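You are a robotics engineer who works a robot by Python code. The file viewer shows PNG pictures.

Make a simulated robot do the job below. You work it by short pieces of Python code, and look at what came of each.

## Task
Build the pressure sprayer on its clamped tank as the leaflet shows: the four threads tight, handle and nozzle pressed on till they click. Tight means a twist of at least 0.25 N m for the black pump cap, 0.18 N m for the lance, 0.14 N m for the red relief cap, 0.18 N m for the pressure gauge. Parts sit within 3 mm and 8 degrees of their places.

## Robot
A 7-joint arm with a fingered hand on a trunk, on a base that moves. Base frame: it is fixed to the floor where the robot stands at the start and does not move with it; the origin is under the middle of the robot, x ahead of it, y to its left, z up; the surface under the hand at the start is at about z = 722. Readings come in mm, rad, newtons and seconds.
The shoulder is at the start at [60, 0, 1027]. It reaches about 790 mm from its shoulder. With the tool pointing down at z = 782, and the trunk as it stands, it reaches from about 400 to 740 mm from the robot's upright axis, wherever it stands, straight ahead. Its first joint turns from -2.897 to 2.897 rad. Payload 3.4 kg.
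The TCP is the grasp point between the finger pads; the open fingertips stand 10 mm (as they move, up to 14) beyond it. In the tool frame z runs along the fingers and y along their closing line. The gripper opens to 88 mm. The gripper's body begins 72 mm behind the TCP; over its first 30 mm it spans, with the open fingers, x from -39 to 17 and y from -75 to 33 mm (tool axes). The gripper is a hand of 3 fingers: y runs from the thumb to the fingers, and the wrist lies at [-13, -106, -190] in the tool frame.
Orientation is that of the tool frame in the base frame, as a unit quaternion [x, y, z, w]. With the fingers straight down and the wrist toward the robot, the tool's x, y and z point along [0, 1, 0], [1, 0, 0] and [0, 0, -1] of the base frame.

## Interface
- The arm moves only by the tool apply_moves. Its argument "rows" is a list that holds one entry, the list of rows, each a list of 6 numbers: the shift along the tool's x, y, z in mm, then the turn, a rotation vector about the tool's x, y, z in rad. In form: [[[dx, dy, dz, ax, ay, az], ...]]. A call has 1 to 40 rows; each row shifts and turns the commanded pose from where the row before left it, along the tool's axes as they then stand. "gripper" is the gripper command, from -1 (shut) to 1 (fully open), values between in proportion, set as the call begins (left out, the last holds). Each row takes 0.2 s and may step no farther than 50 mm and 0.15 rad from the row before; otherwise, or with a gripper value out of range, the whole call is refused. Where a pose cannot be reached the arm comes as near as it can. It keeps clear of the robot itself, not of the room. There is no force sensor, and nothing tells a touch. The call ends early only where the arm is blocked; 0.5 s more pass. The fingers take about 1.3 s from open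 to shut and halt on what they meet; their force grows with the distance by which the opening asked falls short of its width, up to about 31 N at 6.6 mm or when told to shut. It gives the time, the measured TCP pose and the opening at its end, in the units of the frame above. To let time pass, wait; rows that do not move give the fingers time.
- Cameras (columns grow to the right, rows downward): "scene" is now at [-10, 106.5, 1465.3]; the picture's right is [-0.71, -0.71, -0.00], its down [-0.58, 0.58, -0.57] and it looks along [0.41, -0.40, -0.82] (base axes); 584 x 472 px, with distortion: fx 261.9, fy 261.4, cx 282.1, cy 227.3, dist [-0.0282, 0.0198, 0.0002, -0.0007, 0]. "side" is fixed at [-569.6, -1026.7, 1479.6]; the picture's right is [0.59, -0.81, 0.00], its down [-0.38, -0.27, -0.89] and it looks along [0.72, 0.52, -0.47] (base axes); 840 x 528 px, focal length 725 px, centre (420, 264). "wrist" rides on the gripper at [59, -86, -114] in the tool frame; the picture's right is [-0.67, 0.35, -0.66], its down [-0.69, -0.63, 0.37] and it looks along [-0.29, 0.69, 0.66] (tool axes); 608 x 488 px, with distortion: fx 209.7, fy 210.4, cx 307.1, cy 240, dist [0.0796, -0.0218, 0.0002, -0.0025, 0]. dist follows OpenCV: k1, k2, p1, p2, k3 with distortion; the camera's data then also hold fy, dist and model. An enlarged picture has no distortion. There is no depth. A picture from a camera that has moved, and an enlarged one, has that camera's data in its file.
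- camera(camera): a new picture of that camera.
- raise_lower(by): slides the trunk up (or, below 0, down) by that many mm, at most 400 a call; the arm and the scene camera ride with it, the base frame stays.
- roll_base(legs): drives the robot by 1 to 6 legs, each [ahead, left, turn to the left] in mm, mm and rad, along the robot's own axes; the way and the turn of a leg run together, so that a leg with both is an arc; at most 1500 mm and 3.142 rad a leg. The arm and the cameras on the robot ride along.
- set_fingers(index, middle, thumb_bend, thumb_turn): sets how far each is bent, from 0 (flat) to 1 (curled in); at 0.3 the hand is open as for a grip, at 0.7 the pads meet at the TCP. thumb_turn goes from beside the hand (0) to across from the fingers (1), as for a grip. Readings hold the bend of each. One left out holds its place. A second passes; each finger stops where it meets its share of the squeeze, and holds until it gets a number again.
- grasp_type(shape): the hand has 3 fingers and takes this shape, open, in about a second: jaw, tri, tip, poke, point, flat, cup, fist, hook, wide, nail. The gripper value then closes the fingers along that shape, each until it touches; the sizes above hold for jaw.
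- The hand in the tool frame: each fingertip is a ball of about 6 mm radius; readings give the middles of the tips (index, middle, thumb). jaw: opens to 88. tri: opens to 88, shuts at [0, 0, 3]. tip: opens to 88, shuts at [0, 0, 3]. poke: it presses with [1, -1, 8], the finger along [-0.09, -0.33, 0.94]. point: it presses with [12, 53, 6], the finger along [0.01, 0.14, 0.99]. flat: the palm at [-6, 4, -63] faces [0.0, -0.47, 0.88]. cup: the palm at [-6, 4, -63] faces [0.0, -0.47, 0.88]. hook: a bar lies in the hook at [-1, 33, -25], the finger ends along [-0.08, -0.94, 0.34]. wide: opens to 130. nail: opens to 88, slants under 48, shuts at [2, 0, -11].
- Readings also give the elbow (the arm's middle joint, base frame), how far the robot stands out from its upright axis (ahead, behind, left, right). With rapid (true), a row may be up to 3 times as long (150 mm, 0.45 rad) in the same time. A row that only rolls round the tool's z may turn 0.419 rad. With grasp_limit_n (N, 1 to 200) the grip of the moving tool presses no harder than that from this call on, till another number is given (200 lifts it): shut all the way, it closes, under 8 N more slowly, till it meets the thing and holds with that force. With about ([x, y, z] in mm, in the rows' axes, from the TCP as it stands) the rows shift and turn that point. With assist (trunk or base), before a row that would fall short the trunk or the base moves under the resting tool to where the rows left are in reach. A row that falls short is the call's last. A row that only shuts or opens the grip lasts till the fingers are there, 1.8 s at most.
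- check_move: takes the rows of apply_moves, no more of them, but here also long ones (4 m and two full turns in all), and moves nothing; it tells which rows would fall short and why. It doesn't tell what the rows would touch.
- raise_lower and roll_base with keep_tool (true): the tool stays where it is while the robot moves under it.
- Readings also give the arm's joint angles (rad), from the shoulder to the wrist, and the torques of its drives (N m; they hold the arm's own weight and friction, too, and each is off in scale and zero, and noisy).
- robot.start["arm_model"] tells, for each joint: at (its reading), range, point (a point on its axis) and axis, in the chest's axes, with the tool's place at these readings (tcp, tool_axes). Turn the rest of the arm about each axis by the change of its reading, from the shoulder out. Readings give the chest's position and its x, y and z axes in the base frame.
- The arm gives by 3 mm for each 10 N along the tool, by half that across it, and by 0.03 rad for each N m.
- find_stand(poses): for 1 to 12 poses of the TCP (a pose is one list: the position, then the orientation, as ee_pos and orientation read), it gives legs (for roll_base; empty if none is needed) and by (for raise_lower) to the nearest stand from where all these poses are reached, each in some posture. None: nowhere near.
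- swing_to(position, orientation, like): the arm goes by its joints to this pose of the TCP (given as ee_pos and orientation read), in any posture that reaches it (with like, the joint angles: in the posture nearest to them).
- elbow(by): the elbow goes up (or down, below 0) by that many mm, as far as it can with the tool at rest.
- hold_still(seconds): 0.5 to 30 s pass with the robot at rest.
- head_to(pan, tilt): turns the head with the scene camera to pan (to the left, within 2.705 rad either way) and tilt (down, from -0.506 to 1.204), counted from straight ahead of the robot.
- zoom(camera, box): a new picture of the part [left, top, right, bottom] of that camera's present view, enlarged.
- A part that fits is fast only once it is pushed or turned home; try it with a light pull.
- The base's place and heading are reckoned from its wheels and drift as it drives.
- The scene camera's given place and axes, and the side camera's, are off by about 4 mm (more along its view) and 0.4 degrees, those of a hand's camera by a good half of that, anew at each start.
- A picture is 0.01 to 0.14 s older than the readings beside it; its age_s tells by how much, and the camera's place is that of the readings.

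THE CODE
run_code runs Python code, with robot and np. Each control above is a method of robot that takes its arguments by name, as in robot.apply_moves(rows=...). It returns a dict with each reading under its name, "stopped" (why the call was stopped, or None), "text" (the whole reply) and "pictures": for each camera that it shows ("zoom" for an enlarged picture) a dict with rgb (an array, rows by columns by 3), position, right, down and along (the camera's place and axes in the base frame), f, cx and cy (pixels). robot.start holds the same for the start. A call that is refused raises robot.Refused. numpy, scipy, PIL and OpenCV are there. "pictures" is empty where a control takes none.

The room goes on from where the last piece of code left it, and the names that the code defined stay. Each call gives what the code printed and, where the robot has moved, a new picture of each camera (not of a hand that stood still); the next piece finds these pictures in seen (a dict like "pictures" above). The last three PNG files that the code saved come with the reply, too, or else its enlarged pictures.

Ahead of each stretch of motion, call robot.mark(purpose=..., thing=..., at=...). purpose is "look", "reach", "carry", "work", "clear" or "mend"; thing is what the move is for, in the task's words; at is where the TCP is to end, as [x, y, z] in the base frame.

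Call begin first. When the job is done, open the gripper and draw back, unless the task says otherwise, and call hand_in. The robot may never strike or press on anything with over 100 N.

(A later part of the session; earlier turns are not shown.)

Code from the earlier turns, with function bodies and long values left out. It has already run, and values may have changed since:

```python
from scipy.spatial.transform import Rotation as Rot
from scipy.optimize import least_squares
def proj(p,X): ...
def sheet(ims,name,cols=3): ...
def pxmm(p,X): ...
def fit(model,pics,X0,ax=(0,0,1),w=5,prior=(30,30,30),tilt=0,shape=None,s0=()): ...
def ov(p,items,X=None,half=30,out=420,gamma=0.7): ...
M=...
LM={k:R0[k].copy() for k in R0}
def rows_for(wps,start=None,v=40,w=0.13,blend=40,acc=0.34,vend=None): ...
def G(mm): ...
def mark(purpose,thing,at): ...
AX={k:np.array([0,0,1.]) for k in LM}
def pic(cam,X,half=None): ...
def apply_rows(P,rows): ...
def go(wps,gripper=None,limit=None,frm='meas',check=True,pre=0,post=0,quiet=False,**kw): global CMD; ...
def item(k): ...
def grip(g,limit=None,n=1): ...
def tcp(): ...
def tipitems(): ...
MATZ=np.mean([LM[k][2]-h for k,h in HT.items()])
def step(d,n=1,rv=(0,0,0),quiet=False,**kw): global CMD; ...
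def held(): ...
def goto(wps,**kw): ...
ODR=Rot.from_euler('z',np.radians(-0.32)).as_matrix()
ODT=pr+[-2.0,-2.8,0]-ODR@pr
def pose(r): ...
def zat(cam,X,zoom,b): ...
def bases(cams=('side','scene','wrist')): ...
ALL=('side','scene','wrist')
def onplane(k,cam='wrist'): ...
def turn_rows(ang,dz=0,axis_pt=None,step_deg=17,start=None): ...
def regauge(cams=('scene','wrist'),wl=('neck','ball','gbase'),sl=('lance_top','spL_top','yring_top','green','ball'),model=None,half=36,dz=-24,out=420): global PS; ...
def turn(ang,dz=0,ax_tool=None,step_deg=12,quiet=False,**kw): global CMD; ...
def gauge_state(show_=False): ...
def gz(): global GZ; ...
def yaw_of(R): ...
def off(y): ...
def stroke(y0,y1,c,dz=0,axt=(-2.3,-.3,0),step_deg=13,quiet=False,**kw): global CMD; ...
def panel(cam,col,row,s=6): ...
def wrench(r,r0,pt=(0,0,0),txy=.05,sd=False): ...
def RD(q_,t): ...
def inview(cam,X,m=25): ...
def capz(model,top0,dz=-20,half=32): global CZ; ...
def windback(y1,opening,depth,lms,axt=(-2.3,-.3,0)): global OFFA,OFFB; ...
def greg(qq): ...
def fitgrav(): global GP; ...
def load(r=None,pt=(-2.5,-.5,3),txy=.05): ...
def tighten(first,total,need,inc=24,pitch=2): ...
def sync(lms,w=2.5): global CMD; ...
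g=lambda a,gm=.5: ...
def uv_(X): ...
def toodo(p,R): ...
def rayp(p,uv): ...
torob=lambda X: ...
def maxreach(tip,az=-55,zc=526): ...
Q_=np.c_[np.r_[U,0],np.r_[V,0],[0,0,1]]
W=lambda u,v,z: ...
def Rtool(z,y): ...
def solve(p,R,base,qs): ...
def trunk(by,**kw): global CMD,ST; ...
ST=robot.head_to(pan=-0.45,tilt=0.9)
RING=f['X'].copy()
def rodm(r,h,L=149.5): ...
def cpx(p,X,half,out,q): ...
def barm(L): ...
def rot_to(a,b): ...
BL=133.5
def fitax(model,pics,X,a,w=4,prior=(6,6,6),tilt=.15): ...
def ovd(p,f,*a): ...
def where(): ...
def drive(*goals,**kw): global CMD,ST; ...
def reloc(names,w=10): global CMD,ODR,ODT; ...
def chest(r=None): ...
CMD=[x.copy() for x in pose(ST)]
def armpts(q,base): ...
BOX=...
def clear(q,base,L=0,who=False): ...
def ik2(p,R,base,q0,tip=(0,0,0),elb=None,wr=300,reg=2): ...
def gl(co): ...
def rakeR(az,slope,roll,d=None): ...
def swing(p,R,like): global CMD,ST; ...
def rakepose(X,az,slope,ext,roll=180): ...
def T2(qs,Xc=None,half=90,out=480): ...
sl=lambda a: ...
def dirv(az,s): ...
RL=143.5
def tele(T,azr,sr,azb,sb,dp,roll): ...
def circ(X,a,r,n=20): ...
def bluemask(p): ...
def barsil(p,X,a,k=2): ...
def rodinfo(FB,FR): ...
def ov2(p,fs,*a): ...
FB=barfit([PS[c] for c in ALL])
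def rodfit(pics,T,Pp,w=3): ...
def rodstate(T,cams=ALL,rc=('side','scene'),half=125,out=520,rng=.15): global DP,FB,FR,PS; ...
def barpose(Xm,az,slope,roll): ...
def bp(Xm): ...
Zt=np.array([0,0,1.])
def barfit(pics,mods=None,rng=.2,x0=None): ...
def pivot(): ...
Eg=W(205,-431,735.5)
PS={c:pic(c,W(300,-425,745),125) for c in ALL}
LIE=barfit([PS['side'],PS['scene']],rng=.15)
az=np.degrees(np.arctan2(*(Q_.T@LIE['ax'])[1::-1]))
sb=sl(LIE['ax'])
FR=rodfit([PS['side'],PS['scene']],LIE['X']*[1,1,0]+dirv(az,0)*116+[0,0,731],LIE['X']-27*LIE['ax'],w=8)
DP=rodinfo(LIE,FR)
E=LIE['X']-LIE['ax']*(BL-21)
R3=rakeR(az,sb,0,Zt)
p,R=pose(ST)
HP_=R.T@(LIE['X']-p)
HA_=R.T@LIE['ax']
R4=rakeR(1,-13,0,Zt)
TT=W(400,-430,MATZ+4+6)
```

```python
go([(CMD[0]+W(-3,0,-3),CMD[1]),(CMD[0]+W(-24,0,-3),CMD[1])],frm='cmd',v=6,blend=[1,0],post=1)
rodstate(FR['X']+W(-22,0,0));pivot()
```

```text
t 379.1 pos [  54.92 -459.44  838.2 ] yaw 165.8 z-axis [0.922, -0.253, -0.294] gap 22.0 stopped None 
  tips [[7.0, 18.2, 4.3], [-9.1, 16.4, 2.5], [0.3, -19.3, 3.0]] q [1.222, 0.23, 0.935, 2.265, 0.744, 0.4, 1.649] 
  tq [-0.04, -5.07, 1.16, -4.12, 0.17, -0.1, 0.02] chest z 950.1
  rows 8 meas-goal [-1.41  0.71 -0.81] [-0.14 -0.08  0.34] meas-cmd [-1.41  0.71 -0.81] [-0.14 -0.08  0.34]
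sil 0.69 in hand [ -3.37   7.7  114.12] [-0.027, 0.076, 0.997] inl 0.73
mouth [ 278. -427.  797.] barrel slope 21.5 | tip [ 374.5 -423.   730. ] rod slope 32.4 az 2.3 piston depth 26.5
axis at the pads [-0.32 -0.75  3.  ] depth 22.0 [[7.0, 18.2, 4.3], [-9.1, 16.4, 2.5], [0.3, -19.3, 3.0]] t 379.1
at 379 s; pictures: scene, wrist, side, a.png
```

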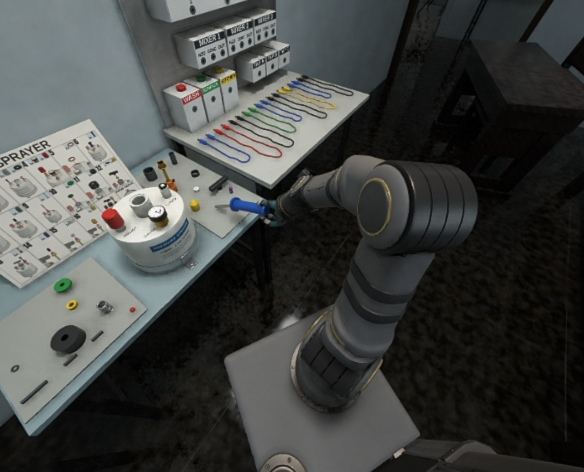

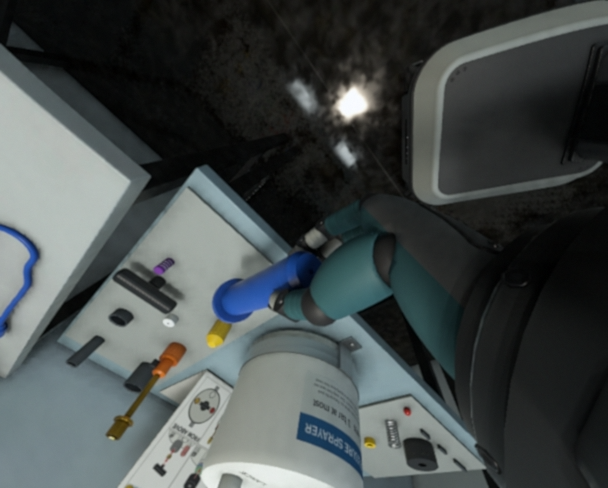

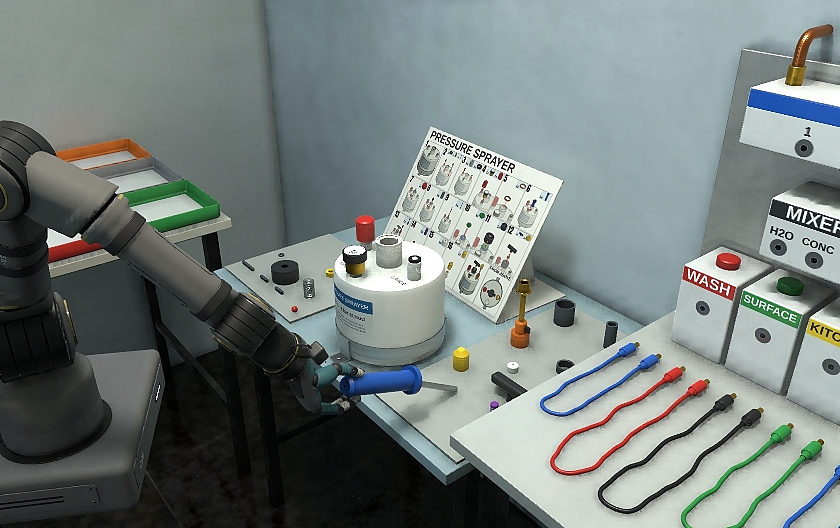

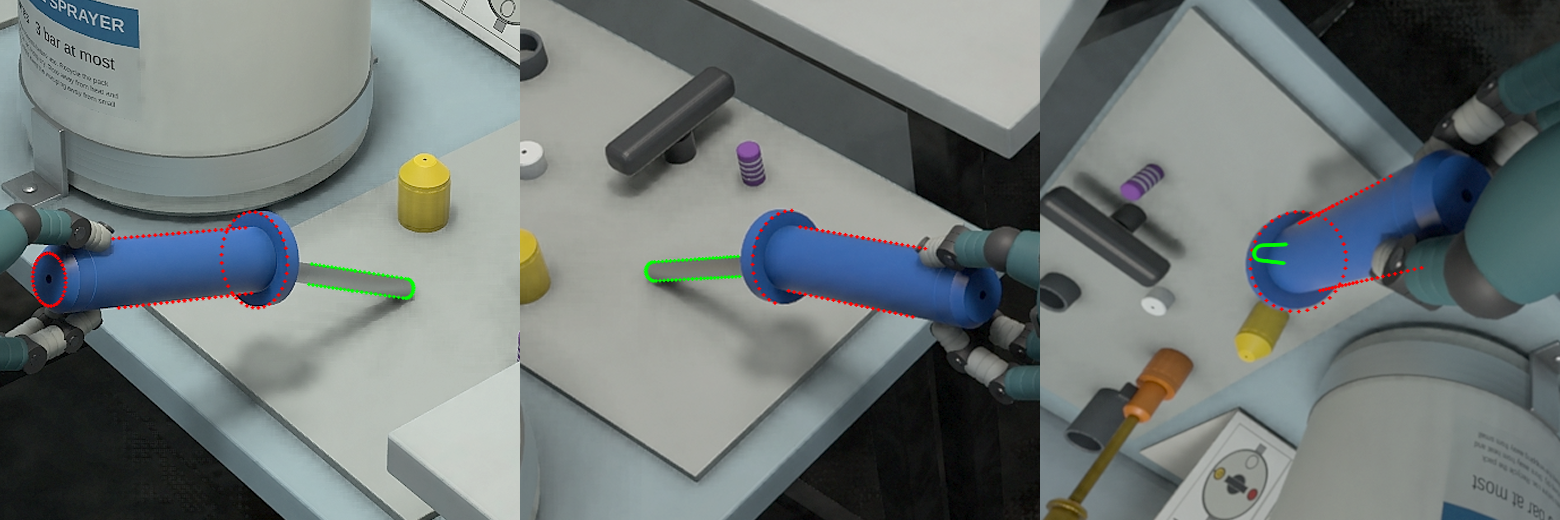

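```python
del BOX['lying']
def tipT():
    p,R=tcp();return R.T@(FR['X']-p)
TIP=tipT();print(TIP)
def clear(q,base,rake=False,n=12):
    P,R=armpts(q,base);S,E_,Wr,T=P;cam=T+R@[59,-86,-114]
    segs=[('upper',S,E_,50),('elbow',E_,E_,60),('fore',E_,Wr,43),('wrist',Wr,Wr,50),('hand',Wr,T+R@[-8,-30,-95],38),('palm',T+R@[-8,-30,-95],T+R@[-4,20,-75],24),('fing',T+R@[-2,42,-55],T+R@[-2,26,-5],17),('thumb',T+R@[0,-45,-60],T+R@[0,-24,-5],14),('cam',cam,cam,24)]
    if rake:segs+=[('barrel',T,T+R@HP_,23),('rod',T+R@HP_,T+R@TIP,6)]
    best=(1e9,)
    for nm,a,b_,r in segs:
        X=a+np.outer(np.linspace(0,1,n),b_-a)
        for k,(lo,hi) in BOX.items():
            if k=='floor' and nm in('rod','fing','thumb') and(nm=='rod' or not rake):continue
            d=np.linalg.norm(np.maximum(0,np.maximum(lo-X,X-hi)),axis=1).min()-r
            if d<best[0]:best=(round(d),nm,k)
    return best
BF=(46,304,90,526)
for (u_,v_) in((734,856),(700,845),(640,820),(580,800),(520,780),(460,780),(400,800),(350,820)):
    out=[]
    for sb in(14,20,26,32,38):
        for az in(20,28,36,44,52,62,74,86):
            for qs in([.96,1.8,.3,.6,.5,.3,2.3],):
                q,e,er=ik2(W(u_,v_,4.2),rakeR(az,sb,0,HA_),BF,np.array(qs),tip=TIP,reg=.5,elb=700)
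                if e<1 and er<.4:out.append((clear(q,BF,True),sb,az,q.round(2).tolist()))
    out.sort(key=lambda r:-r[0][0]);print((u_,v_),len(out))
    seen_=set()
    for o in out:
        if o[1] not in seen_ and len(seen_)<4:seen_.add(o[1]);print('   ',o)
```

```text
[ -8.62  43.55 226.11]
(734, 856) 9
    ((56, 'barrel', 'floor'), 26, 36, [0.82, 1.65, -0.27, 0.66, 0.46, 0.32, 2.98])
    ((46, 'fore', 'brace'), 20, 36, [0.87, 1.64, -0.11, 0.8, 0.3, 0.06, 2.98])
    ((25, 'elbow', 'leg1'), 14, 44, [1.21, 1.76, 0.35, 0.77, -0.4, -0.08, 2.98])
(700, 845) 22
    ((71, 'upper', 'leg1'), 38, 44, [0.97, 1.62, -0.01, 0.45, 0.07, 0.73, 2.95])
    ((65, 'barrel', 'floor'), 32, 36, [0.77, 1.49, -0.29, 0.85, 0.47, 0.4, 2.98])
    ((56, 'barrel', 'floor'), 26, 36, [0.82, 1.47, -0.14, 1.02, 0.34, 0.12, 2.98])
    ((42, 'elbow', 'leg1'), 20, 44, [1.13, 1.52, 0.19, 1.08, -0.19, -0.08, 2.98])
(640, 820) 33
    ((73, 'barrel', 'floor'), 38, 36, [0.71, 1.28, -0.26, 1.18, 0.44, 0.39, 2.98])
    ((65, 'barrel', 'floor'), 32, 44, [0.95, 1.25, -0.01, 1.34, 0.46, 0.12, 2.57])
    ((33, 'wrist', 'brace'), 26, 44, [1.05, 1.29, 0.1, 1.43, -0.07, -0.12, 2.98])
    ((11, 'elbow', 'leg1'), 20, 62, [1.24, 1.46, 0.01, 1.2, 1.67, 0.4, 0.84])
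(580, 800) 38
    ((66, 'elbow', 'leg1'), 38, 52, [0.98, 1.1, -0.0, 1.52, 0.45, 0.21, 2.42])
    ((27, 'elbow', 'leg1'), 32, 62, [1.16, 1.18, 0.04, 1.51, 1.21, 0.23, 1.34])
    ((24, 'elbow', 'leg1'), 26, 62, [1.17, 1.24, -0.01, 1.55, 1.89, 0.34, 0.65])
    ((15, 'elbow', 'leg1'), 20, 62, [1.22, 1.34, -0.01, 1.55, 2.13, 0.49, 0.36])
(520, 780) 40
    ((32, 'cam', 'brace'), 14, 20, [0.45, 1.43, 0.1, 1.65, 0.92, -0.79, 2.98])
    ((31, 'elbow', 'leg1'), 38, 62, [1.14, 1.02, 0.09, 1.75, 0.83, 0.13, 1.74])
    ((2, 'elbow', 'leg1'), 32, 74, [1.26, 1.14, 0.03, 1.62, 1.26, 0.34, 1.0])
    ((0, 'cam', 'brace'), 20, 20, [0.41, 1.29, 0.01, 1.72, 1.0, -0.58, 2.95])
(460, 780) 40
    ((46, 'barrel', 'floor'), 20, 20, [0.3, 1.28, 0.07, 1.79, 1.09, -0.67, 2.98])
    ((37, 'cam', 'brace'), 26, 20, [0.31, 1.16, 0.01, 1.84, 1.19, -0.49, 2.85])
    ((36, 'barrel', 'floor'), 14, 20, [0.39, 1.44, 0.2, 1.71, 0.99, -0.92, 2.98])
    ((18, 'elbow', 'leg1'), 38, 74, [1.19, 0.98, 0.1, 1.84, 1.09, 0.18, 1.23])
(400, 800) 38
    ((59, 'thumb', 'brace'), 32, 20, [0.22, 1.06, 0.03, 1.83, 1.62, -0.41, 2.51])
    ((56, 'barrel', 'floor'), 26, 20, [0.13, 1.17, 0.02, 1.81, 1.42, -0.51, 2.8])
    ((46, 'barrel', 'floor'), 20, 20, [0.04, 1.29, 0.01, 1.75, 1.36, -0.63, 2.95])
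    ((36, 'barrel', 'floor'), 14, 20, [0.13, 1.44, 0.16, 1.64, 1.24, -0.88, 2.98])
(350, 820) 39
    ((73, 'barrel', 'floor'), 38, 20, [0.21, 1.01, 0.08, 1.76, 2.07, -0.43, 2.07])
    ((65, 'barrel', 'floor'), 32, 20, [0.08, 1.08, 0.04, 1.77, 1.82, -0.46, 2.43])
    ((56, 'barrel', 'floor'), 26, 20, [-0.01, 1.19, 0.02, 1.73, 1.66, -0.54, 2.69])
    ((46, 'barrel', 'floor'), 20, 20, [-0.1, 1.31, 0.01, 1.66, 1.59, -0.65, 2.84])
at 379 s; pictures: none, as the robot has not moved
```

```python
mark('mend','O-ring',RING)
go([(CMD[0]+W(6,0,14),CMD[1]),(W(200,-430,858),rakeR(2,3,0,HA_))],frm='cmd',v=14,w=.1,blend=[6,0],quiet=True)
print(where(),'tip',uv_(CMD[0]+CMD[1]@TIP))
c0,A0=chest();tr_=A0.T@(CMD[0]+CMD[1]@TIP-c0);print('tip in robot',tr_.round(),'radius',np.hypot(*tr_[:2]).round())
drive((-405,-150,-29.5),(-405,-120,27))
print('tip',uv_(CMD[0]+CMD[1]@TIP),'tcp',uv_(CMD[0]))
ST=robot.head_to(pan=-0.75,tilt=0.6)
SL=['green','yring_top','cap_top','spL_top','ball','red_in','neck','gauge_in','lance_top']
L=reloc(SL,w=14);sheet(L,'a.png',5)
```

```text
[-232.9  -159.22  -29.49  950.1 ] tip [ 427. -420.  820.]
tip in robot [ 703.   98. -131.] radius 709.0
t 386.3 pos [ 84.17  62.02 858.6 ] yaw 47.8 z-axis [0.754, 0.657, 0.024] gap 22.8 stopped None 
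  tips [[5.1, 16.9, 3.5], [-9.0, 17.0, 2.8], [-0.8, -20.0, 2.9]] q [1.559, 0.691, 1.288, 2.306, 1.176, 0.148, 0.939] 
  tq [0.09, -5.7, 4.08, -3.14, 0.01, 0.43, -0.07] chest z 950.7
base [-404.5  -121.19   25.76  950.7 ] stands out [526.0, 267.0, 268.0, 277.0]
tip [186. 273. 820.] tcp [ 65.  80. 859.]
reloc [-7.78 -7.84] 0.92 {'green': 13.2, 'yring_top': 9.2, 'cap_top': 11.2, 'spL_top': 11.8, 'ball': 14.2, 'red_in': 19.7, 'neck': 9.7, 'gauge_in': 14.9, 'lance_top': 6.5}
reloc [4.12 0.91] -0.01 {'green': 1.7, 'yring_top': 1.9, 'cap_top': 5.6, 'spL_top': 1.0, 'ball': 0.4, 'red_in': 4.3, 'neck': 3.9, 'gauge_in': 3.8, 'lance_top': 1.4}
base [-406.25 -128.82   26.68  950.7 ]
at 388 s; pictures: scene, wrist, side, a.png
```

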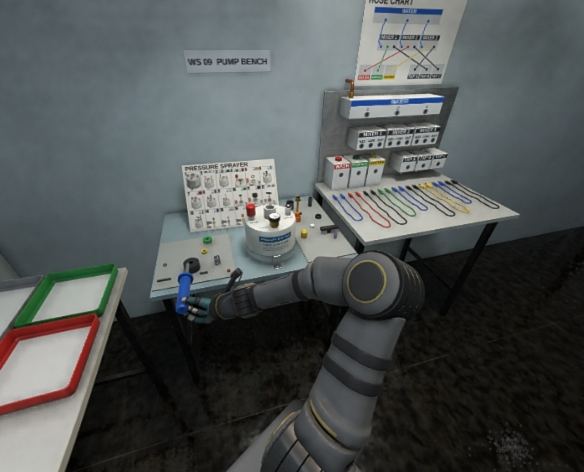

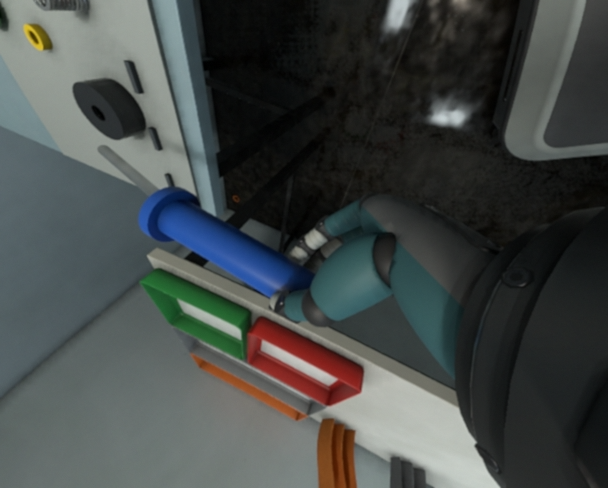

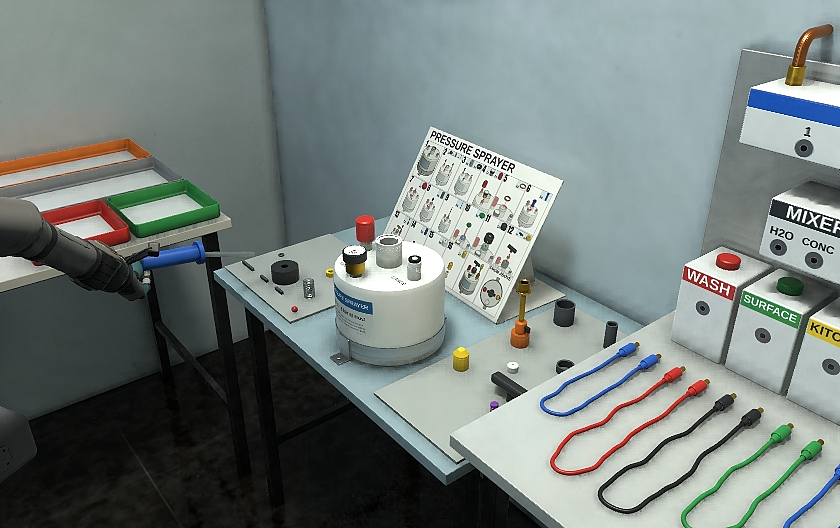

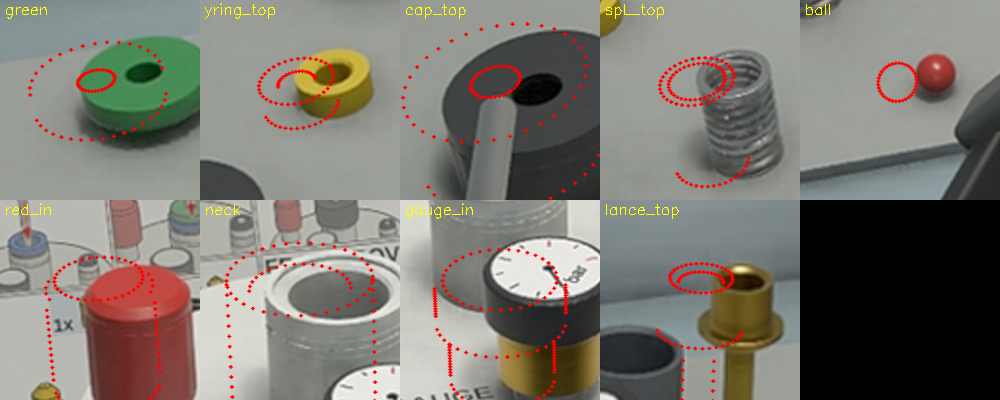

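```python
def reloc(names,ws=(18,5,2)):
    global ODR,ODT,CMD
    for ww in ws:
        bases(('scene',));nm=[k for k in names if inview('scene',LM[k])];ob=[];L=[]
        for k in nm:
            p=pic('scene',LM[k]-[0,0,10],34+ww);f=fit(M[k],p,LM[k],AX[k],w=ww,prior=(3*ww,3*ww,.01));ob.append((p,proj(p,f['X'])[0]));L.append(ov(p,item(k),LM[k]-[0,0,8],32,170))
        c=chest()[0]*[1,1,0]
        def res(x):
            Rz=Rot.from_euler('z',x[2]).as_matrix()
            return np.concatenate([(proj(p,Rz.T@(LM[k]-c-np.r_[x[:2],0])+c)[0]-uv)/pxmm(p,LM[k])/.4 for k,(p,uv) in zip(nm,ob)])
        x=least_squares(res,np.zeros(3),loss='soft_l1',x_scale=[1,1,.002]).x;x=least_squares(res,x,loss='cauchy',x_scale=[1,1,.002]).x
        r=res(x)*.4;Rz=Rot.from_euler('z',x[2]).as_matrix();t=c+np.r_[x[:2],0]-Rz@c
        ODR=Rz@ODR;ODT=Rz@ODT+t;CMD=[Rz@CMD[0]+t,Rz@CMD[1]]
        print('reloc',x[:2],np.degrees(x[2]).round(2),[round(float(np.hypot(*r[2*i:2*i+2])),1) for i,k in enumerate(nm)])
    bases();print('base',where());return L
L=reloc(SL)
HA_=np.array([.45,.09,.89]);HA_/=np.linalg.norm(HA_);HP_=np.array([0,-.5,3])+HA_*111
rodstate(None,rng=.25,half=140);pivot()
```

```text
reloc [2.3  8.13] 0.3 [0.1, 0.1, 0.1, 0.1, 0.1, 0.2, 0.2, 0.2, 0.3]
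reloc [-0.01 -0.14] 0.01 [0.1, 0.1, 0.2, 0.1, 0.2, 0.1, 0.4, 0.2, 0.2]
reloc [-0.02  0.06] -0.0 [0.1, 0.1, 0.2, 0.1, 0.2, 0.1, 0.4, 0.2, 0.2]
base [-406.12 -120.46   26.98  950.7 ]
sil 0.28 in hand [66.4  30.03 92.1 ] [0.604, 0.26, 0.753] inl 0.84
mouth [166. 134. 831.] barrel slope 14.1 | tip [266.5 167.9 766.6] rod slope 28.7 az 18.6 piston depth 20.0
axis at the pads [-5.   -0.75  3.  ] depth 15.2 [[5.1, 16.9, 3.5], [-9.0, 17.0, 2.8], [0.3, -19.0, 1.9]] t 387.5
at 388 s; pictures: a.png
```

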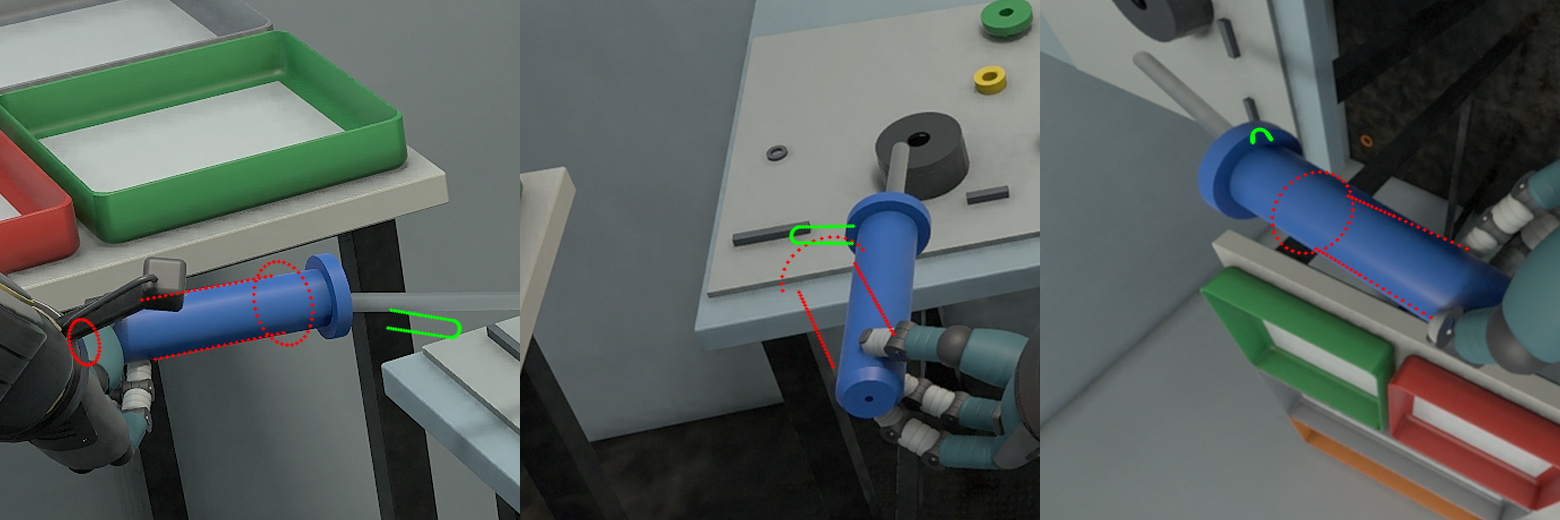

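```python
HA_=np.array([.82,.12,.56]);HA_/=np.linalg.norm(HA_);HP_=np.array([0,-.5,3])+HA_*111;DP=27
rodstate(None,rng=.25,half=150);pivot()
```

```text
sil 0.59 in hand [94.09 13.09 64.81] [0.848, 0.127, 0.514] inl 0.65
mouth [174.  96. 847.] barrel slope 6.8 | tip [284.3  98.5 806.7] rod slope 17.5 az 0.9 piston depth 26.5
axis at the pads [-8.01 -2.25  3.  ] depth 13.2 [[5.1, 16.9, 3.5], [-9.0, 17.0, 2.8], [0.3, -19.0, 1.9]] t 387.5
at 388 s; pictures: a.png
```

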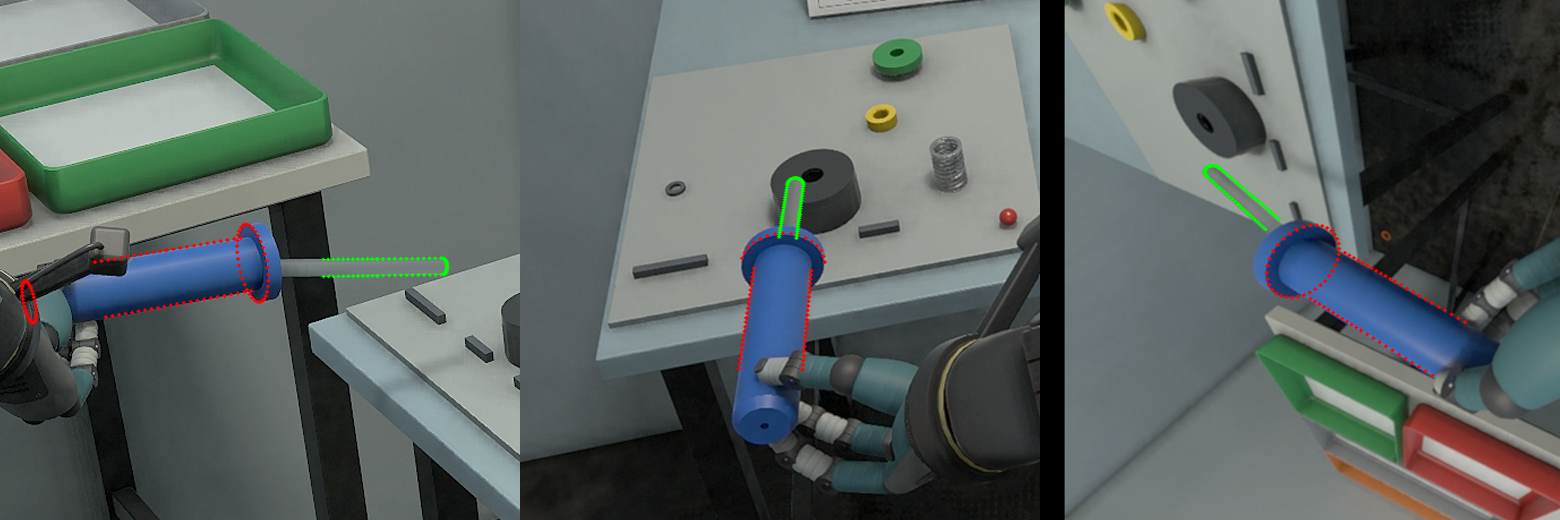

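```python
p,R=tcp();Qc=rot_to(FB['ax'],dirv(0,-4.5))
def bp(Xm):return Xm+Qc@(p-FB['X']),Qc@CMD[1]
wps=[bp(W(190,-70,835)),bp(W(325,-93,785)),bp(W(331,-93,760)),bp(W(331,-93,744.8))]
TIP=tipT();q=np.array(ST['joint angles']);base=where();BOX['tank']=([296,-317,720],[490,-123,942])
for p_,R_ in wps:q,e,er=ik2(p_,R_,base,q,reg=.5);print(q.round(2),round(e,1),clear(q,base,False),'tip',uv_(p_+R_@TIP))
goto(wps,v=30,w=.08,blend=[45,12,5,0],vend=.15,post=1)
rodstate(None,rng=.15,half=150);print(load())
```

```text
[1.83 0.84 0.99 2.15 0.87 0.52 0.66] 0.0 (157, 'fing', 'wtop') tip [306. -64. 818.]
[1.34 1.16 0.73 1.45 0.69 0.65 0.9 ] 0.0 (15, 'fing', 'wtop') tip [441. -87. 768.]
[1.31 1.24 0.71 1.38 0.68 0.65 0.88] 0.0 (1, 'fing', 'wtop') tip [447. -87. 743.]
[1.3  1.28 0.7  1.35 0.68 0.65 0.86] 0.0 (1, 'fing', 'wtop') tip [447. -87. 727.]
t 391.5 pos [ 183.31 -152.72  732.3 ] yaw -9.4 z-axis [0.708, 0.695, 0.123] gap 22.5 stopped None 
  tips [[4.9, 17.4, 3.8], [-9.8, 17.4, 1.9], [-0.4, -18.9, 1.7]] q [1.278, 1.272, 0.668, 1.344, 0.723, 0.668, 0.838] 
  tq [0.18, -13.62, 4.61, -2.59, 0.39, 0.36, -0.04] chest z 950.7
  rows 17 meas-goal [ 0.48  0.49 -1.78] [-0.06  0.14  0.13] meas-cmd [ 0.47  0.5  -1.79] [-0.06  0.14  0.13]
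sil 0.68 in hand [91.   13.74 71.24] [0.827, 0.128, 0.548] inl 0.85
mouth [332. -87. 743.] barrel slope -4.5 | tip [448.4 -79.  706.7] rod slope 13.7 az 3.5 piston depth 22.5
[-0.42  0.09 -0.15  0.01  0.01 -0.04]
at 392 s; pictures: scene, wrist, side, a.png
```

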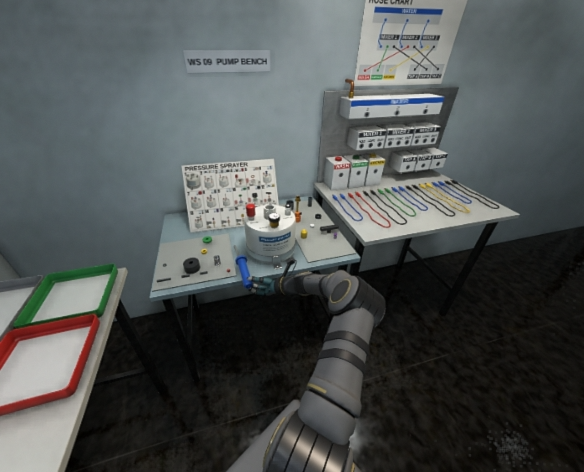

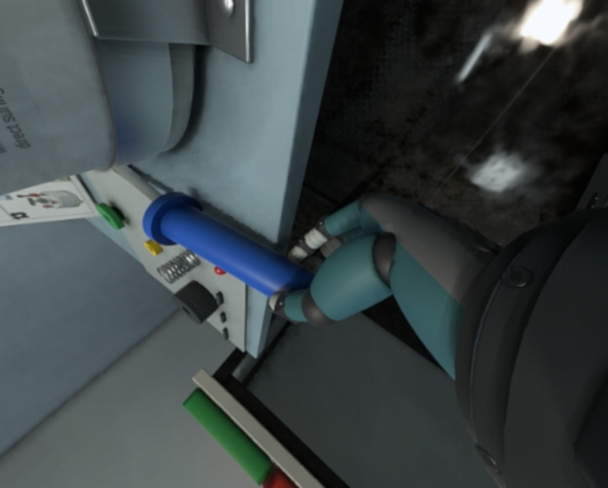

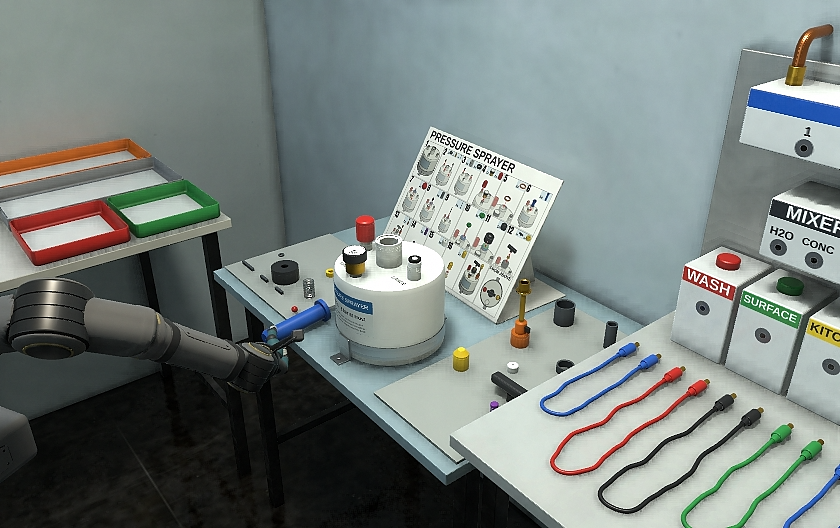

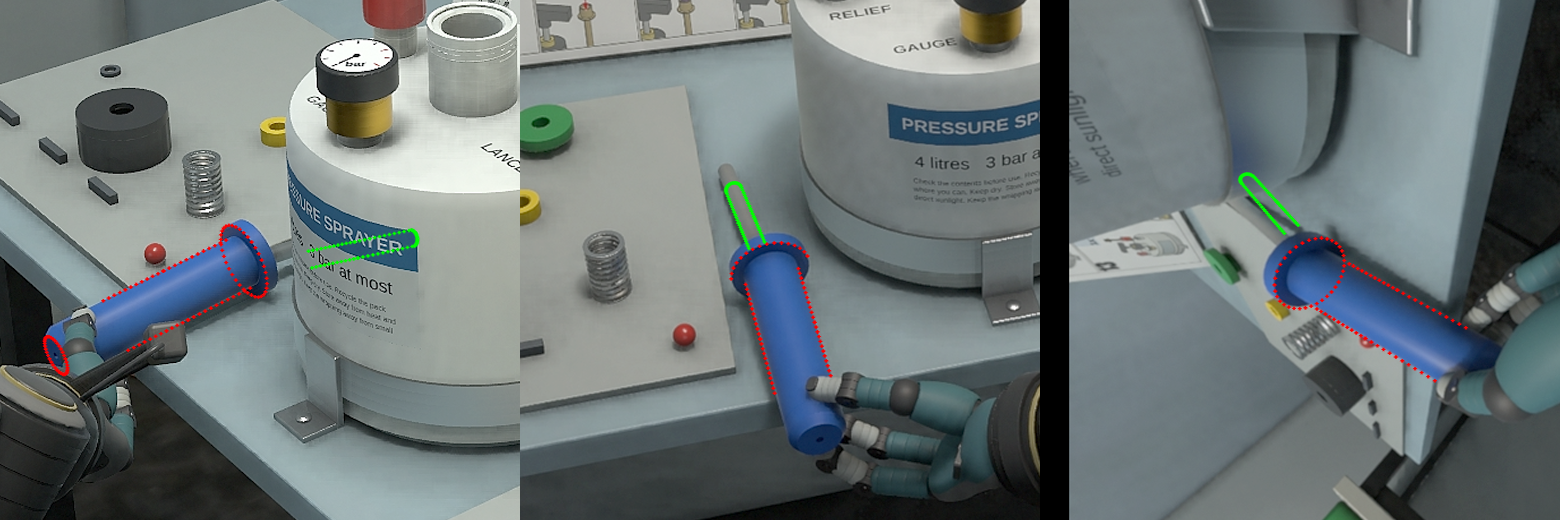

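```python
grip(G(46))
bases();PS={c:pic(c,FB['X']-FB['ax']*30,130) for c in ALL}
LIE=fitax(M['bar2'],[PS['side'],PS['scene']],FB['X']+[0,0,1.5],FB['ax'],w=4);az=np.degrees(np.arctan2(*(Q_.T@LIE['ax'])[1::-1]));sb=sl(LIE['ax']);print(uv_(LIE['X']),az,sb,LIE['inl'])
E=LIE['X']-LIE['ax']*(BL-19);R3=rakeR(az,sb,0,Zt)
goto([(E-R3@np.array([-.5,-.3,3]),R3)],v=6,w=.14,post=1)
sync(['spL_top','yring_top','cap_top','red_in','gauge_in','neck'])
PS={c:pic(c,FB['X']-FB['ax']*30,130) for c in ALL}
f=fitax(M['bar2'],[PS['side'],PS['scene']],LIE['X'],LIE['ax'],w=3);print(f['X']-LIE['X']);LIE=f;E=LIE['X']-LIE['ax']*(BL-19)
p,R=tcp();print('grip point in tool',R.T@(E-p),(R.T@LIE['ax']).round(3).tolist())
fw=fitax(M['bar2'],[PS['wrist']],LIE['X'],LIE['ax'],w=3,prior=(3,3,3),tilt=.03);print('by wrist',R.T@(fw['X']-fw['ax']*(BL-19)-p))
sheet([ov2(PS[c],[LIE]+tipitems(),FB['X']-FB['ax']*60,100,480) for c in ALL],'a.png')
```

```text
t 393.2 pos [ 183.31 -152.72  732.5 ] yaw -9.4 z-axis [0.708, 0.695, 0.123] gap 45.7 stopped None 
  tips [[4.8, 28.4, 3.6], [-8.8, 29.4, 4.8], [-0.2, -29.5, 2.9]] q [1.278, 1.272, 0.67, 1.344, 0.723, 0.667, 0.836] 
  tq [0.07, -13.2, 4.31, -2.61, 0.31, 0.34, -0.01] chest z 950.7
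[331. -82. 742.] 2.827446325694187 -4.762812503192649 0.8804347826086957
t 395.7 pos [ 184.41 -140.31  731.3 ] yaw -9.2 z-axis [0.975, -0.207, 0.083] gap 46.1 stopped None 
  tips [[4.8, 28.4, 3.6], [-8.8, 29.4, 4.8], [-0.2, -29.5, 2.9]] q [1.578, 1.911, 1.367, 1.899, 0.295, -0.885, 1.159] 
  tq [-0.04, -9.09, 6.44, 1.93, -0.45, 0.28, -0.01] chest z 951.2
  rows 10 meas-goal [ 0.45  0.57 -2.12] [ 0.23 -0.04  0.08] meas-cmd [ 0.45  0.57 -2.12] [ 0.23 -0.04  0.07]
locate wrist [-0.02  0.43 -0.09] [-0.   -0.14 -0.04] {'spL_top': 0.19, 'yring_top': 2.36, 'cap_top': 0.21}
sync [ 0.43  1.08 -1.93] [0.32 0.05 0.14] vs reading [-0.02  0.51  0.19]
[0.03 0.1  0.01]
grip point in tool [ 0.22 -0.46  3.2 ] [-0.0, -0.004, 1.0]
by wrist [ 1.59 -0.94  3.74]
at 396 s; pictures: scene, wrist, side, a.png
```

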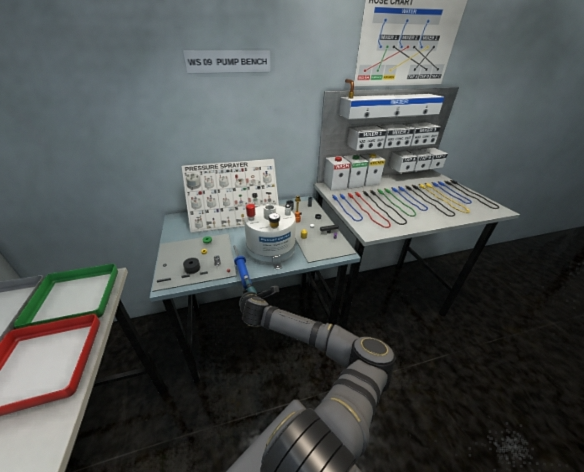

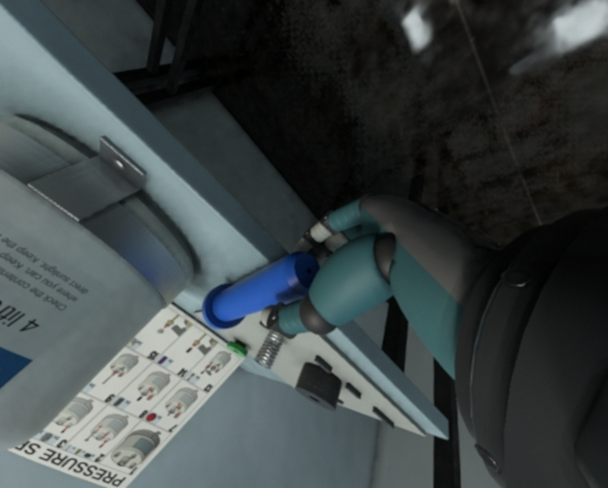

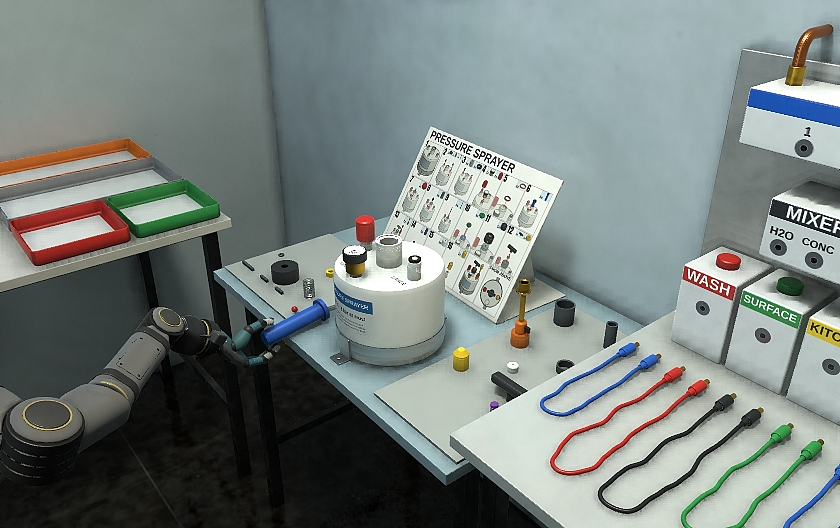

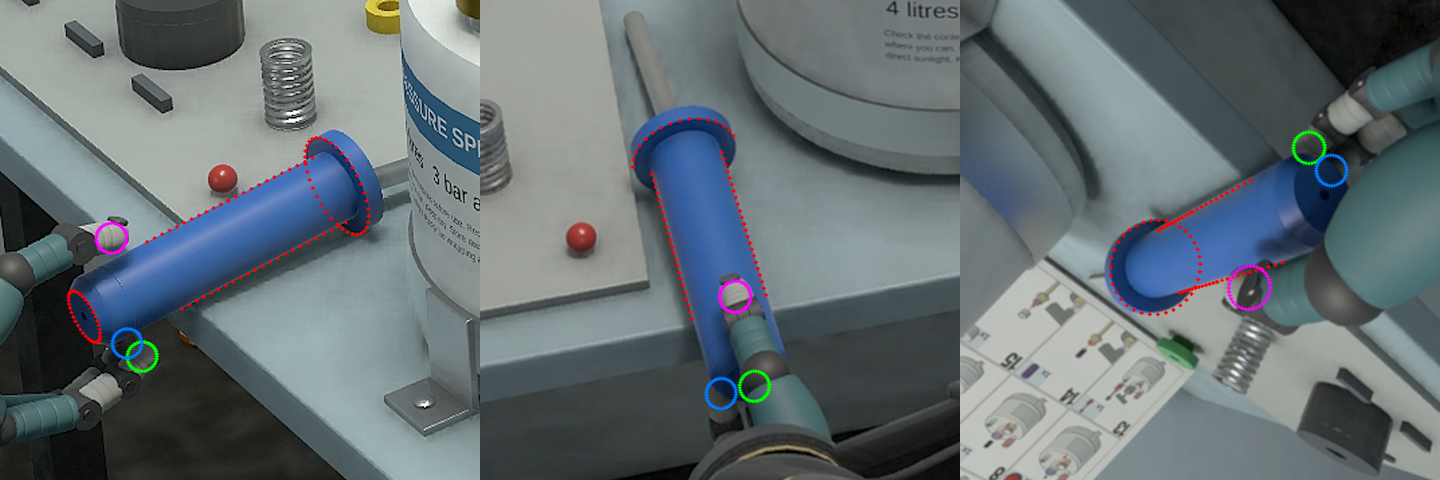

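```python
BOX['wtop']=([240,-558,692],[790,240,727]);BOX['parts']=([280,-60,720],[530,130,765])
step(CMD[1]@np.array([1.0,-.3,0]),1,quiet=True);grip(G(21.5),n=2)
p,R=pose(ST);HP_=R.T@(LIE['X']-p);HA_=R.T@LIE['ax'];HA0=HA_.copy()
HA_=np.array([0,.08,1.]);HA_/=np.linalg.norm(HA_);HP_=np.array([-.4,-.5,3])+HA_*114.5
TIP=HP_-26.5*HA_+RL*np.array([0,np.sin(.27),np.cos(.27)])
def simrows(wps,base=None,rake=True,q=None,elb=None,verbose=False,**kw):
    """follow the rows with my own solver; least clearance on the way"""
    base=where() if base is None else base;q=np.array(ST['joint angles']) if q is None else q;cur=CMD;out=[]
    for r_ in rows_for(wps,start=CMD,**kw):
        cur=apply_rows(cur,[r_]);q,e,er=ik2(cur[0],cur[1],base,q,reg=1,elb=elb);out.append((clear(q,base,rake),round(e,1),q))
    if verbose:print([o[0] for o in out])
    return out
def simdrive(goals,q=None,rake=True,zc=None):
    q=np.array(ST['joint angles']) if q is None else q;u,v,h,z=where();z=zc or z;out=[]
    for gu,gv,gh in goals:
        th=np.radians(gh-h);d=Rot.from_euler('z',-h,degrees=True).as_matrix()[:2,:2]@np.array([gu-u,gv-v])
        Sm=lambda t:np.eye(2) if abs(t)<1e-4 else np.array([[np.sin(t),-(1-np.cos(t))],[1-np.cos(t),np.sin(t)]])/t
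        d=np.linalg.solve(Sm(th),d)
        for t in np.linspace(0,1,25):
            xy=np.array([u,v])+Rot.from_euler('z',h,degrees=True).as_matrix()[:2,:2]@(Sm(th*t)@d*t);out.append(clear(q,(xy[0],xy[1],h+(gh-h)*t,z),rake))
        u,v,h=gu,gv,gh
    return min(out)
go([(CMD[0]+W(-2,2,62),rakeR(4,-8,0,Zt))],frm='cmd',v=14,quiet=True)
wps=[(W(130,-75,835),rakeR(25,-2,0,HA_)),(W(45,-55,850),rakeR(58,0,0,HA_))]
o=simrows(wps,v=30,w=.1,blend=[40,0],verbose=True);print(o[-1][2].round(2),'tip',uv_(wps[-1][0]+wps[-1][1]@TIP))
if min(x[0] for x in o)[0]>12:
    go(wps,frm='cmd',v=30,w=.1,blend=[40,0],post=1);DP=26.5;rodstate(None,rng=.15,half=150);pivot();print('elbow',uv_(ODR@ST['elbow']+ODT))
```

```text
t 398.0 pos [ 183.61 -139.92  732.9 ] yaw -10.0 z-axis [0.975, -0.207, 0.08] gap 21.1 stopped None 
  tips [[5.9, 17.4, 2.8], [-9.5, 17.5, 3.1], [0.8, -19.1, 2.4]] q [1.573, 1.876, 1.354, 1.901, 0.305, -0.876, 1.189] 
  tq [-0.28, -8.9, 6.4, 1.9, -0.39, 0.2, -0.01] chest z 950.5
[(13, 'rod', 'parts'), (20, 'rod', 'parts'), (29, 'rod', 'parts'), (37, 'rod', 'parts'), (42, 'rod', 'parts'), (46, 'rod', 'parts'), (48, 'rod', 'parts'), (53, 'rod', 'parts'), (69, 'rod', 'parts'), (92, 'rod', 'parts'), (108, 'rod', 'wtop'), (115, 'rod', 'wtop')]
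[1.97 0.72 1.17 2.27 0.71 0.55 1.04] tip [168. 142. 824.]
t 404.3 pos [ 30.61 -66.15 851.8 ] yaw 43.7 z-axis [0.725, 0.684, 0.075] gap 23.9 stopped None 
  tips [[4.5, 17.1, 2.9], [-8.9, 16.0, 2.6], [-0.5, -20.8, 1.0]] q [1.885, 0.618, 1.077, 2.258, 0.866, 0.623, 0.935] 
  tq [0.13, -6.34, 3.43, -2.87, 0.38, 0.51, -0.02] chest z 951.2
  rows 13 meas-goal [ 1.26 -1.43  1.8 ] [-0.15  0.2   0.22] meas-cmd [ 1.27 -1.43  1.8 ] [-0.15  0.2   0.22]
sil 0.58 in hand [  2.44   9.37 116.27] [0.028, 0.09, 0.996] inl 0.81
mouth [110.  42. 851.] barrel slope 0.9 | tip [174.4 139.3 818.1] rod slope 13.5 az 56.6 piston depth 23.0
axis at the pads [-0.74 -0.91  3.  ] depth 19.7 [[4.5, 17.1, 2.9], [-8.9, 16.0, 2.6], [-0.5, -20.8, 1.0]] t 404.3
elbow [-295. -251. 1157.]
at 404 s; pictures: scene, wrist, side, a.png
```

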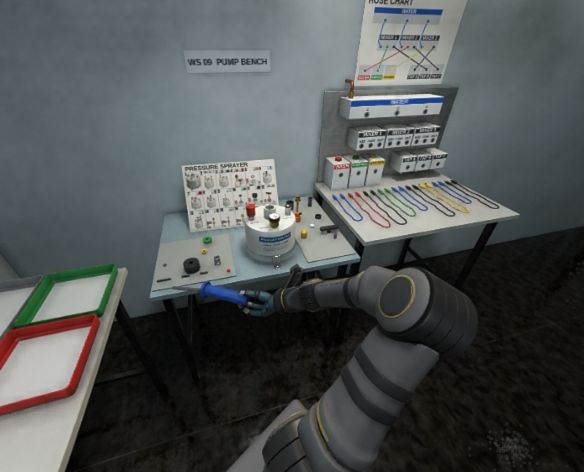

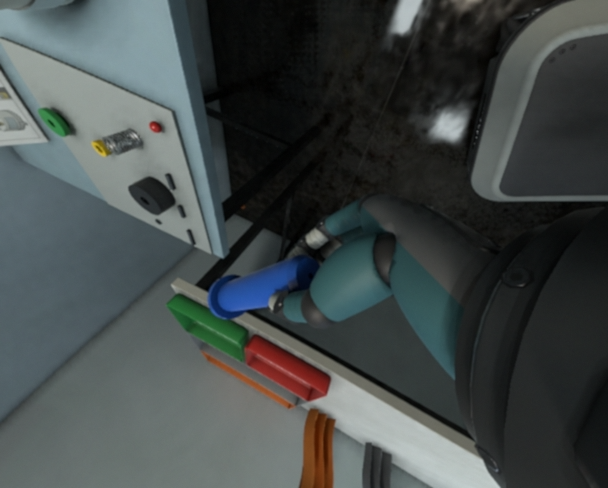

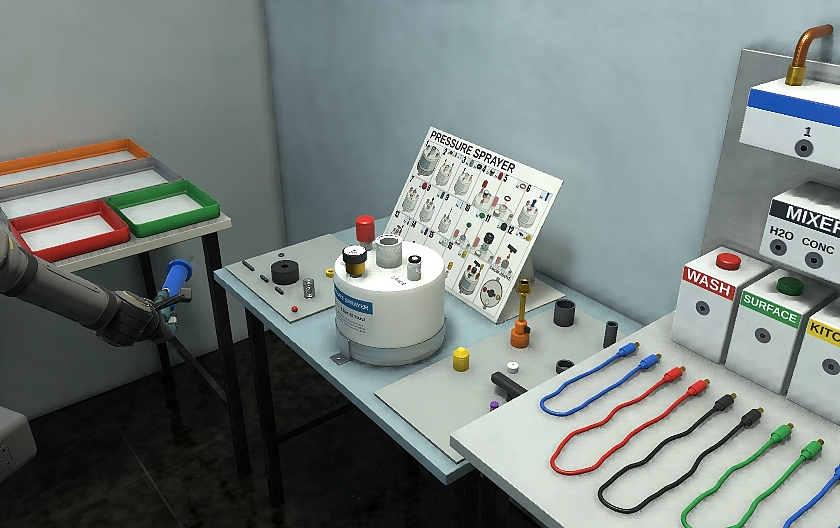

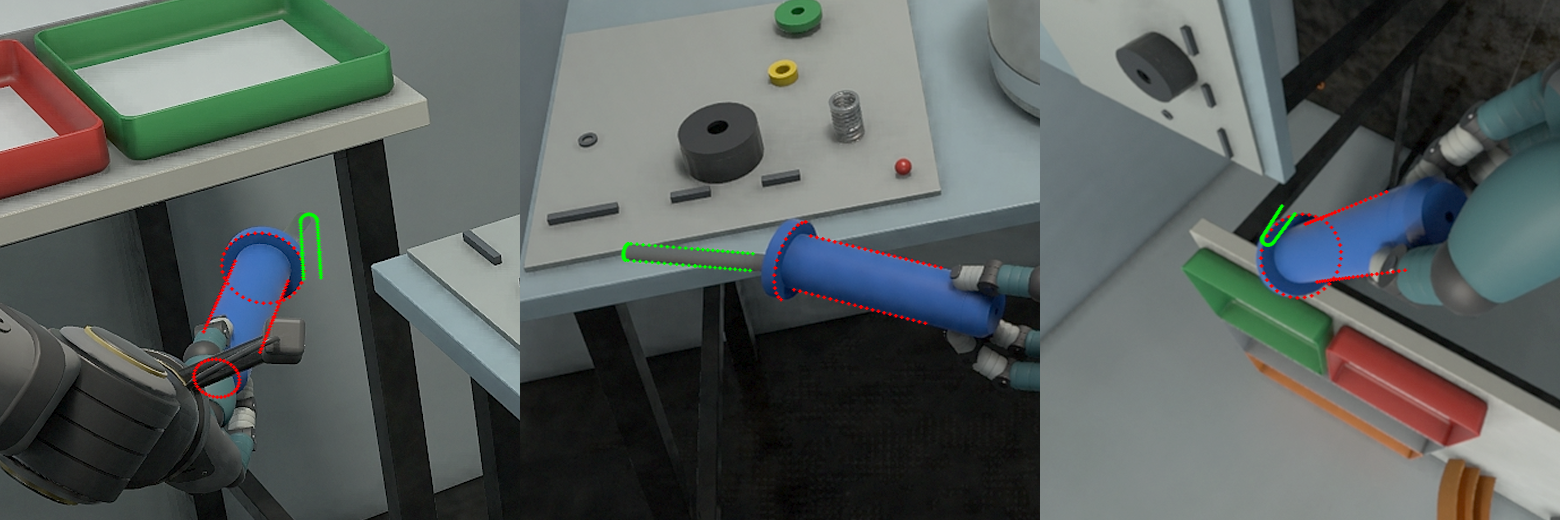

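```python
def hang(dp,sag=11):
    X,a=held();az=np.degrees(np.arctan2(*(Q_.T@a)[1::-1]));Pp=X-dp*a;return Pp+RL*dirv(az,sl(a)+sag),Pp
def rod1(p,w=6):
    """rod length from one picture, the rod hanging"""
    global DP,FR,TIP
    T,Pp=hang(DP);FR=rodfit([p],T,Pp,w=w);uv=proj(p,FR['X'])[0]
    o=least_squares(lambda x:np.r_[(proj(p,hang(x[0],x[1])[0])[0]-uv)/pxmm(p,T),(x[0]-DP)*.1,(x[1]-11)*1.],[DP,11]);print('piston depth %.1f sag %.1f'%tuple(o.x),o.fun[:2],'inl %.2f'%FR['inl']);return o.x
DP=26.5;x=rod1(PS['scene']);DP=float(x[0]);p,R=tcp();TIP=R.T@(hang(DP)[0]-p);print(TIP)
q=np.array(ST['joint angles']);b_=where()
c1=min(clear(q,(*b_[:3],z),True) for z in np.linspace(951,526,15));c2=simdrive([(-390,-90,90),(-330,50,90)],zc=526);print(c1,c2,ST['trunk travel left (down, up)'])
if c1[0]>40 and c2[0]>40:
    trunk(-400);trunk(max(-400,ST['trunk travel left (down, up)'][0]));print(ST['trunk travel left (down, up)'])
    drive((-390,-90,90),(-330,50,90))
    ST=robot.head_to(pan=-1.6,tilt=0.35)
    L=reloc(['red_in','neck','gauge_in','lance_top','cap_top','spL_top','green','yring_top','ball'],ws=(22,6,2));sheet(L,'a.png',5)
```

```text
piston depth 24.8 sag 12.1 [ 0.2 -0.7] inl 0.97
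[  5.68  47.13 229.34]
(58, 'rod', 'wtop') (120, 'rod', 'wleg') [-424.0, 166.0]
t 409.7 pos [ 30.21 -66.05 453.  ] yaw 43.1 z-axis [0.727, 0.683, 0.077] gap 23.4 stopped None 
  tips [[4.5, 17.1, 2.9], [-8.5, 17.0, 2.8], [-0.2, -20.4, 2.7]] q [1.883, 0.609, 1.073, 2.258, 0.871, 0.63, 0.932] 
  tq [0.22, -5.8, 3.39, -2.66, 0.37, 0.47, -0.05] chest z 550.4
t 410.6 pos [ 30.41 -65.45 428.8 ] yaw 43.0 z-axis [0.728, 0.681, 0.077] gap 23.4 stopped None 
  tips [[4.5, 17.1, 2.9], [-8.5, 17.0, 2.8], [1.0, -20.5, 3.0]] q [1.887, 0.613, 1.08, 2.26, 0.867, 0.625, 0.935] 
  tq [-0.06, -5.72, 3.21, -2.7, 0.32, 0.42, -0.05] chest z 527.5
[0.0, 590.0]
t 415.7 pos [-35.56 501.14 428.  ] yaw 104.7 z-axis [-0.247, 0.966, 0.078] gap 23.5 stopped None 
  tips [[3.6, 17.8, 3.5], [-8.9, 17.6, 2.4], [0.4, -20.5, 3.6]] q [1.883, 0.618, 1.077, 2.258, 0.866, 0.623, 0.934] 
  tq [0.11, -6.22, 3.44, -2.85, 0.37, 0.51, -0.02] chest z 526.3
base [-325.06   45.43   88.08  526.3 ] stands out [448.0, 263.0, 273.0, 294.0]
reloc [-2.19  4.08] 1.45 [0.2, 0.8, 0.1, 44.6, 0.0, 0.3, 0.3, 0.1, 0.1]
reloc [0.03 0.18] -0.02 [0.1, 0.7, 0.2, 0.3, 0.1, 0.3, 0.3, 0.2, 0.1]
reloc [ 0.02 -0.1 ] 0.01 [0.1, 0.8, 0.2, 0.2, 0.1, 0.3, 0.3, 0.0, 0.2]
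base [-328.2    48.91   89.52  526.3 ]
at 418 s; pictures: scene, wrist, side, a.png
```

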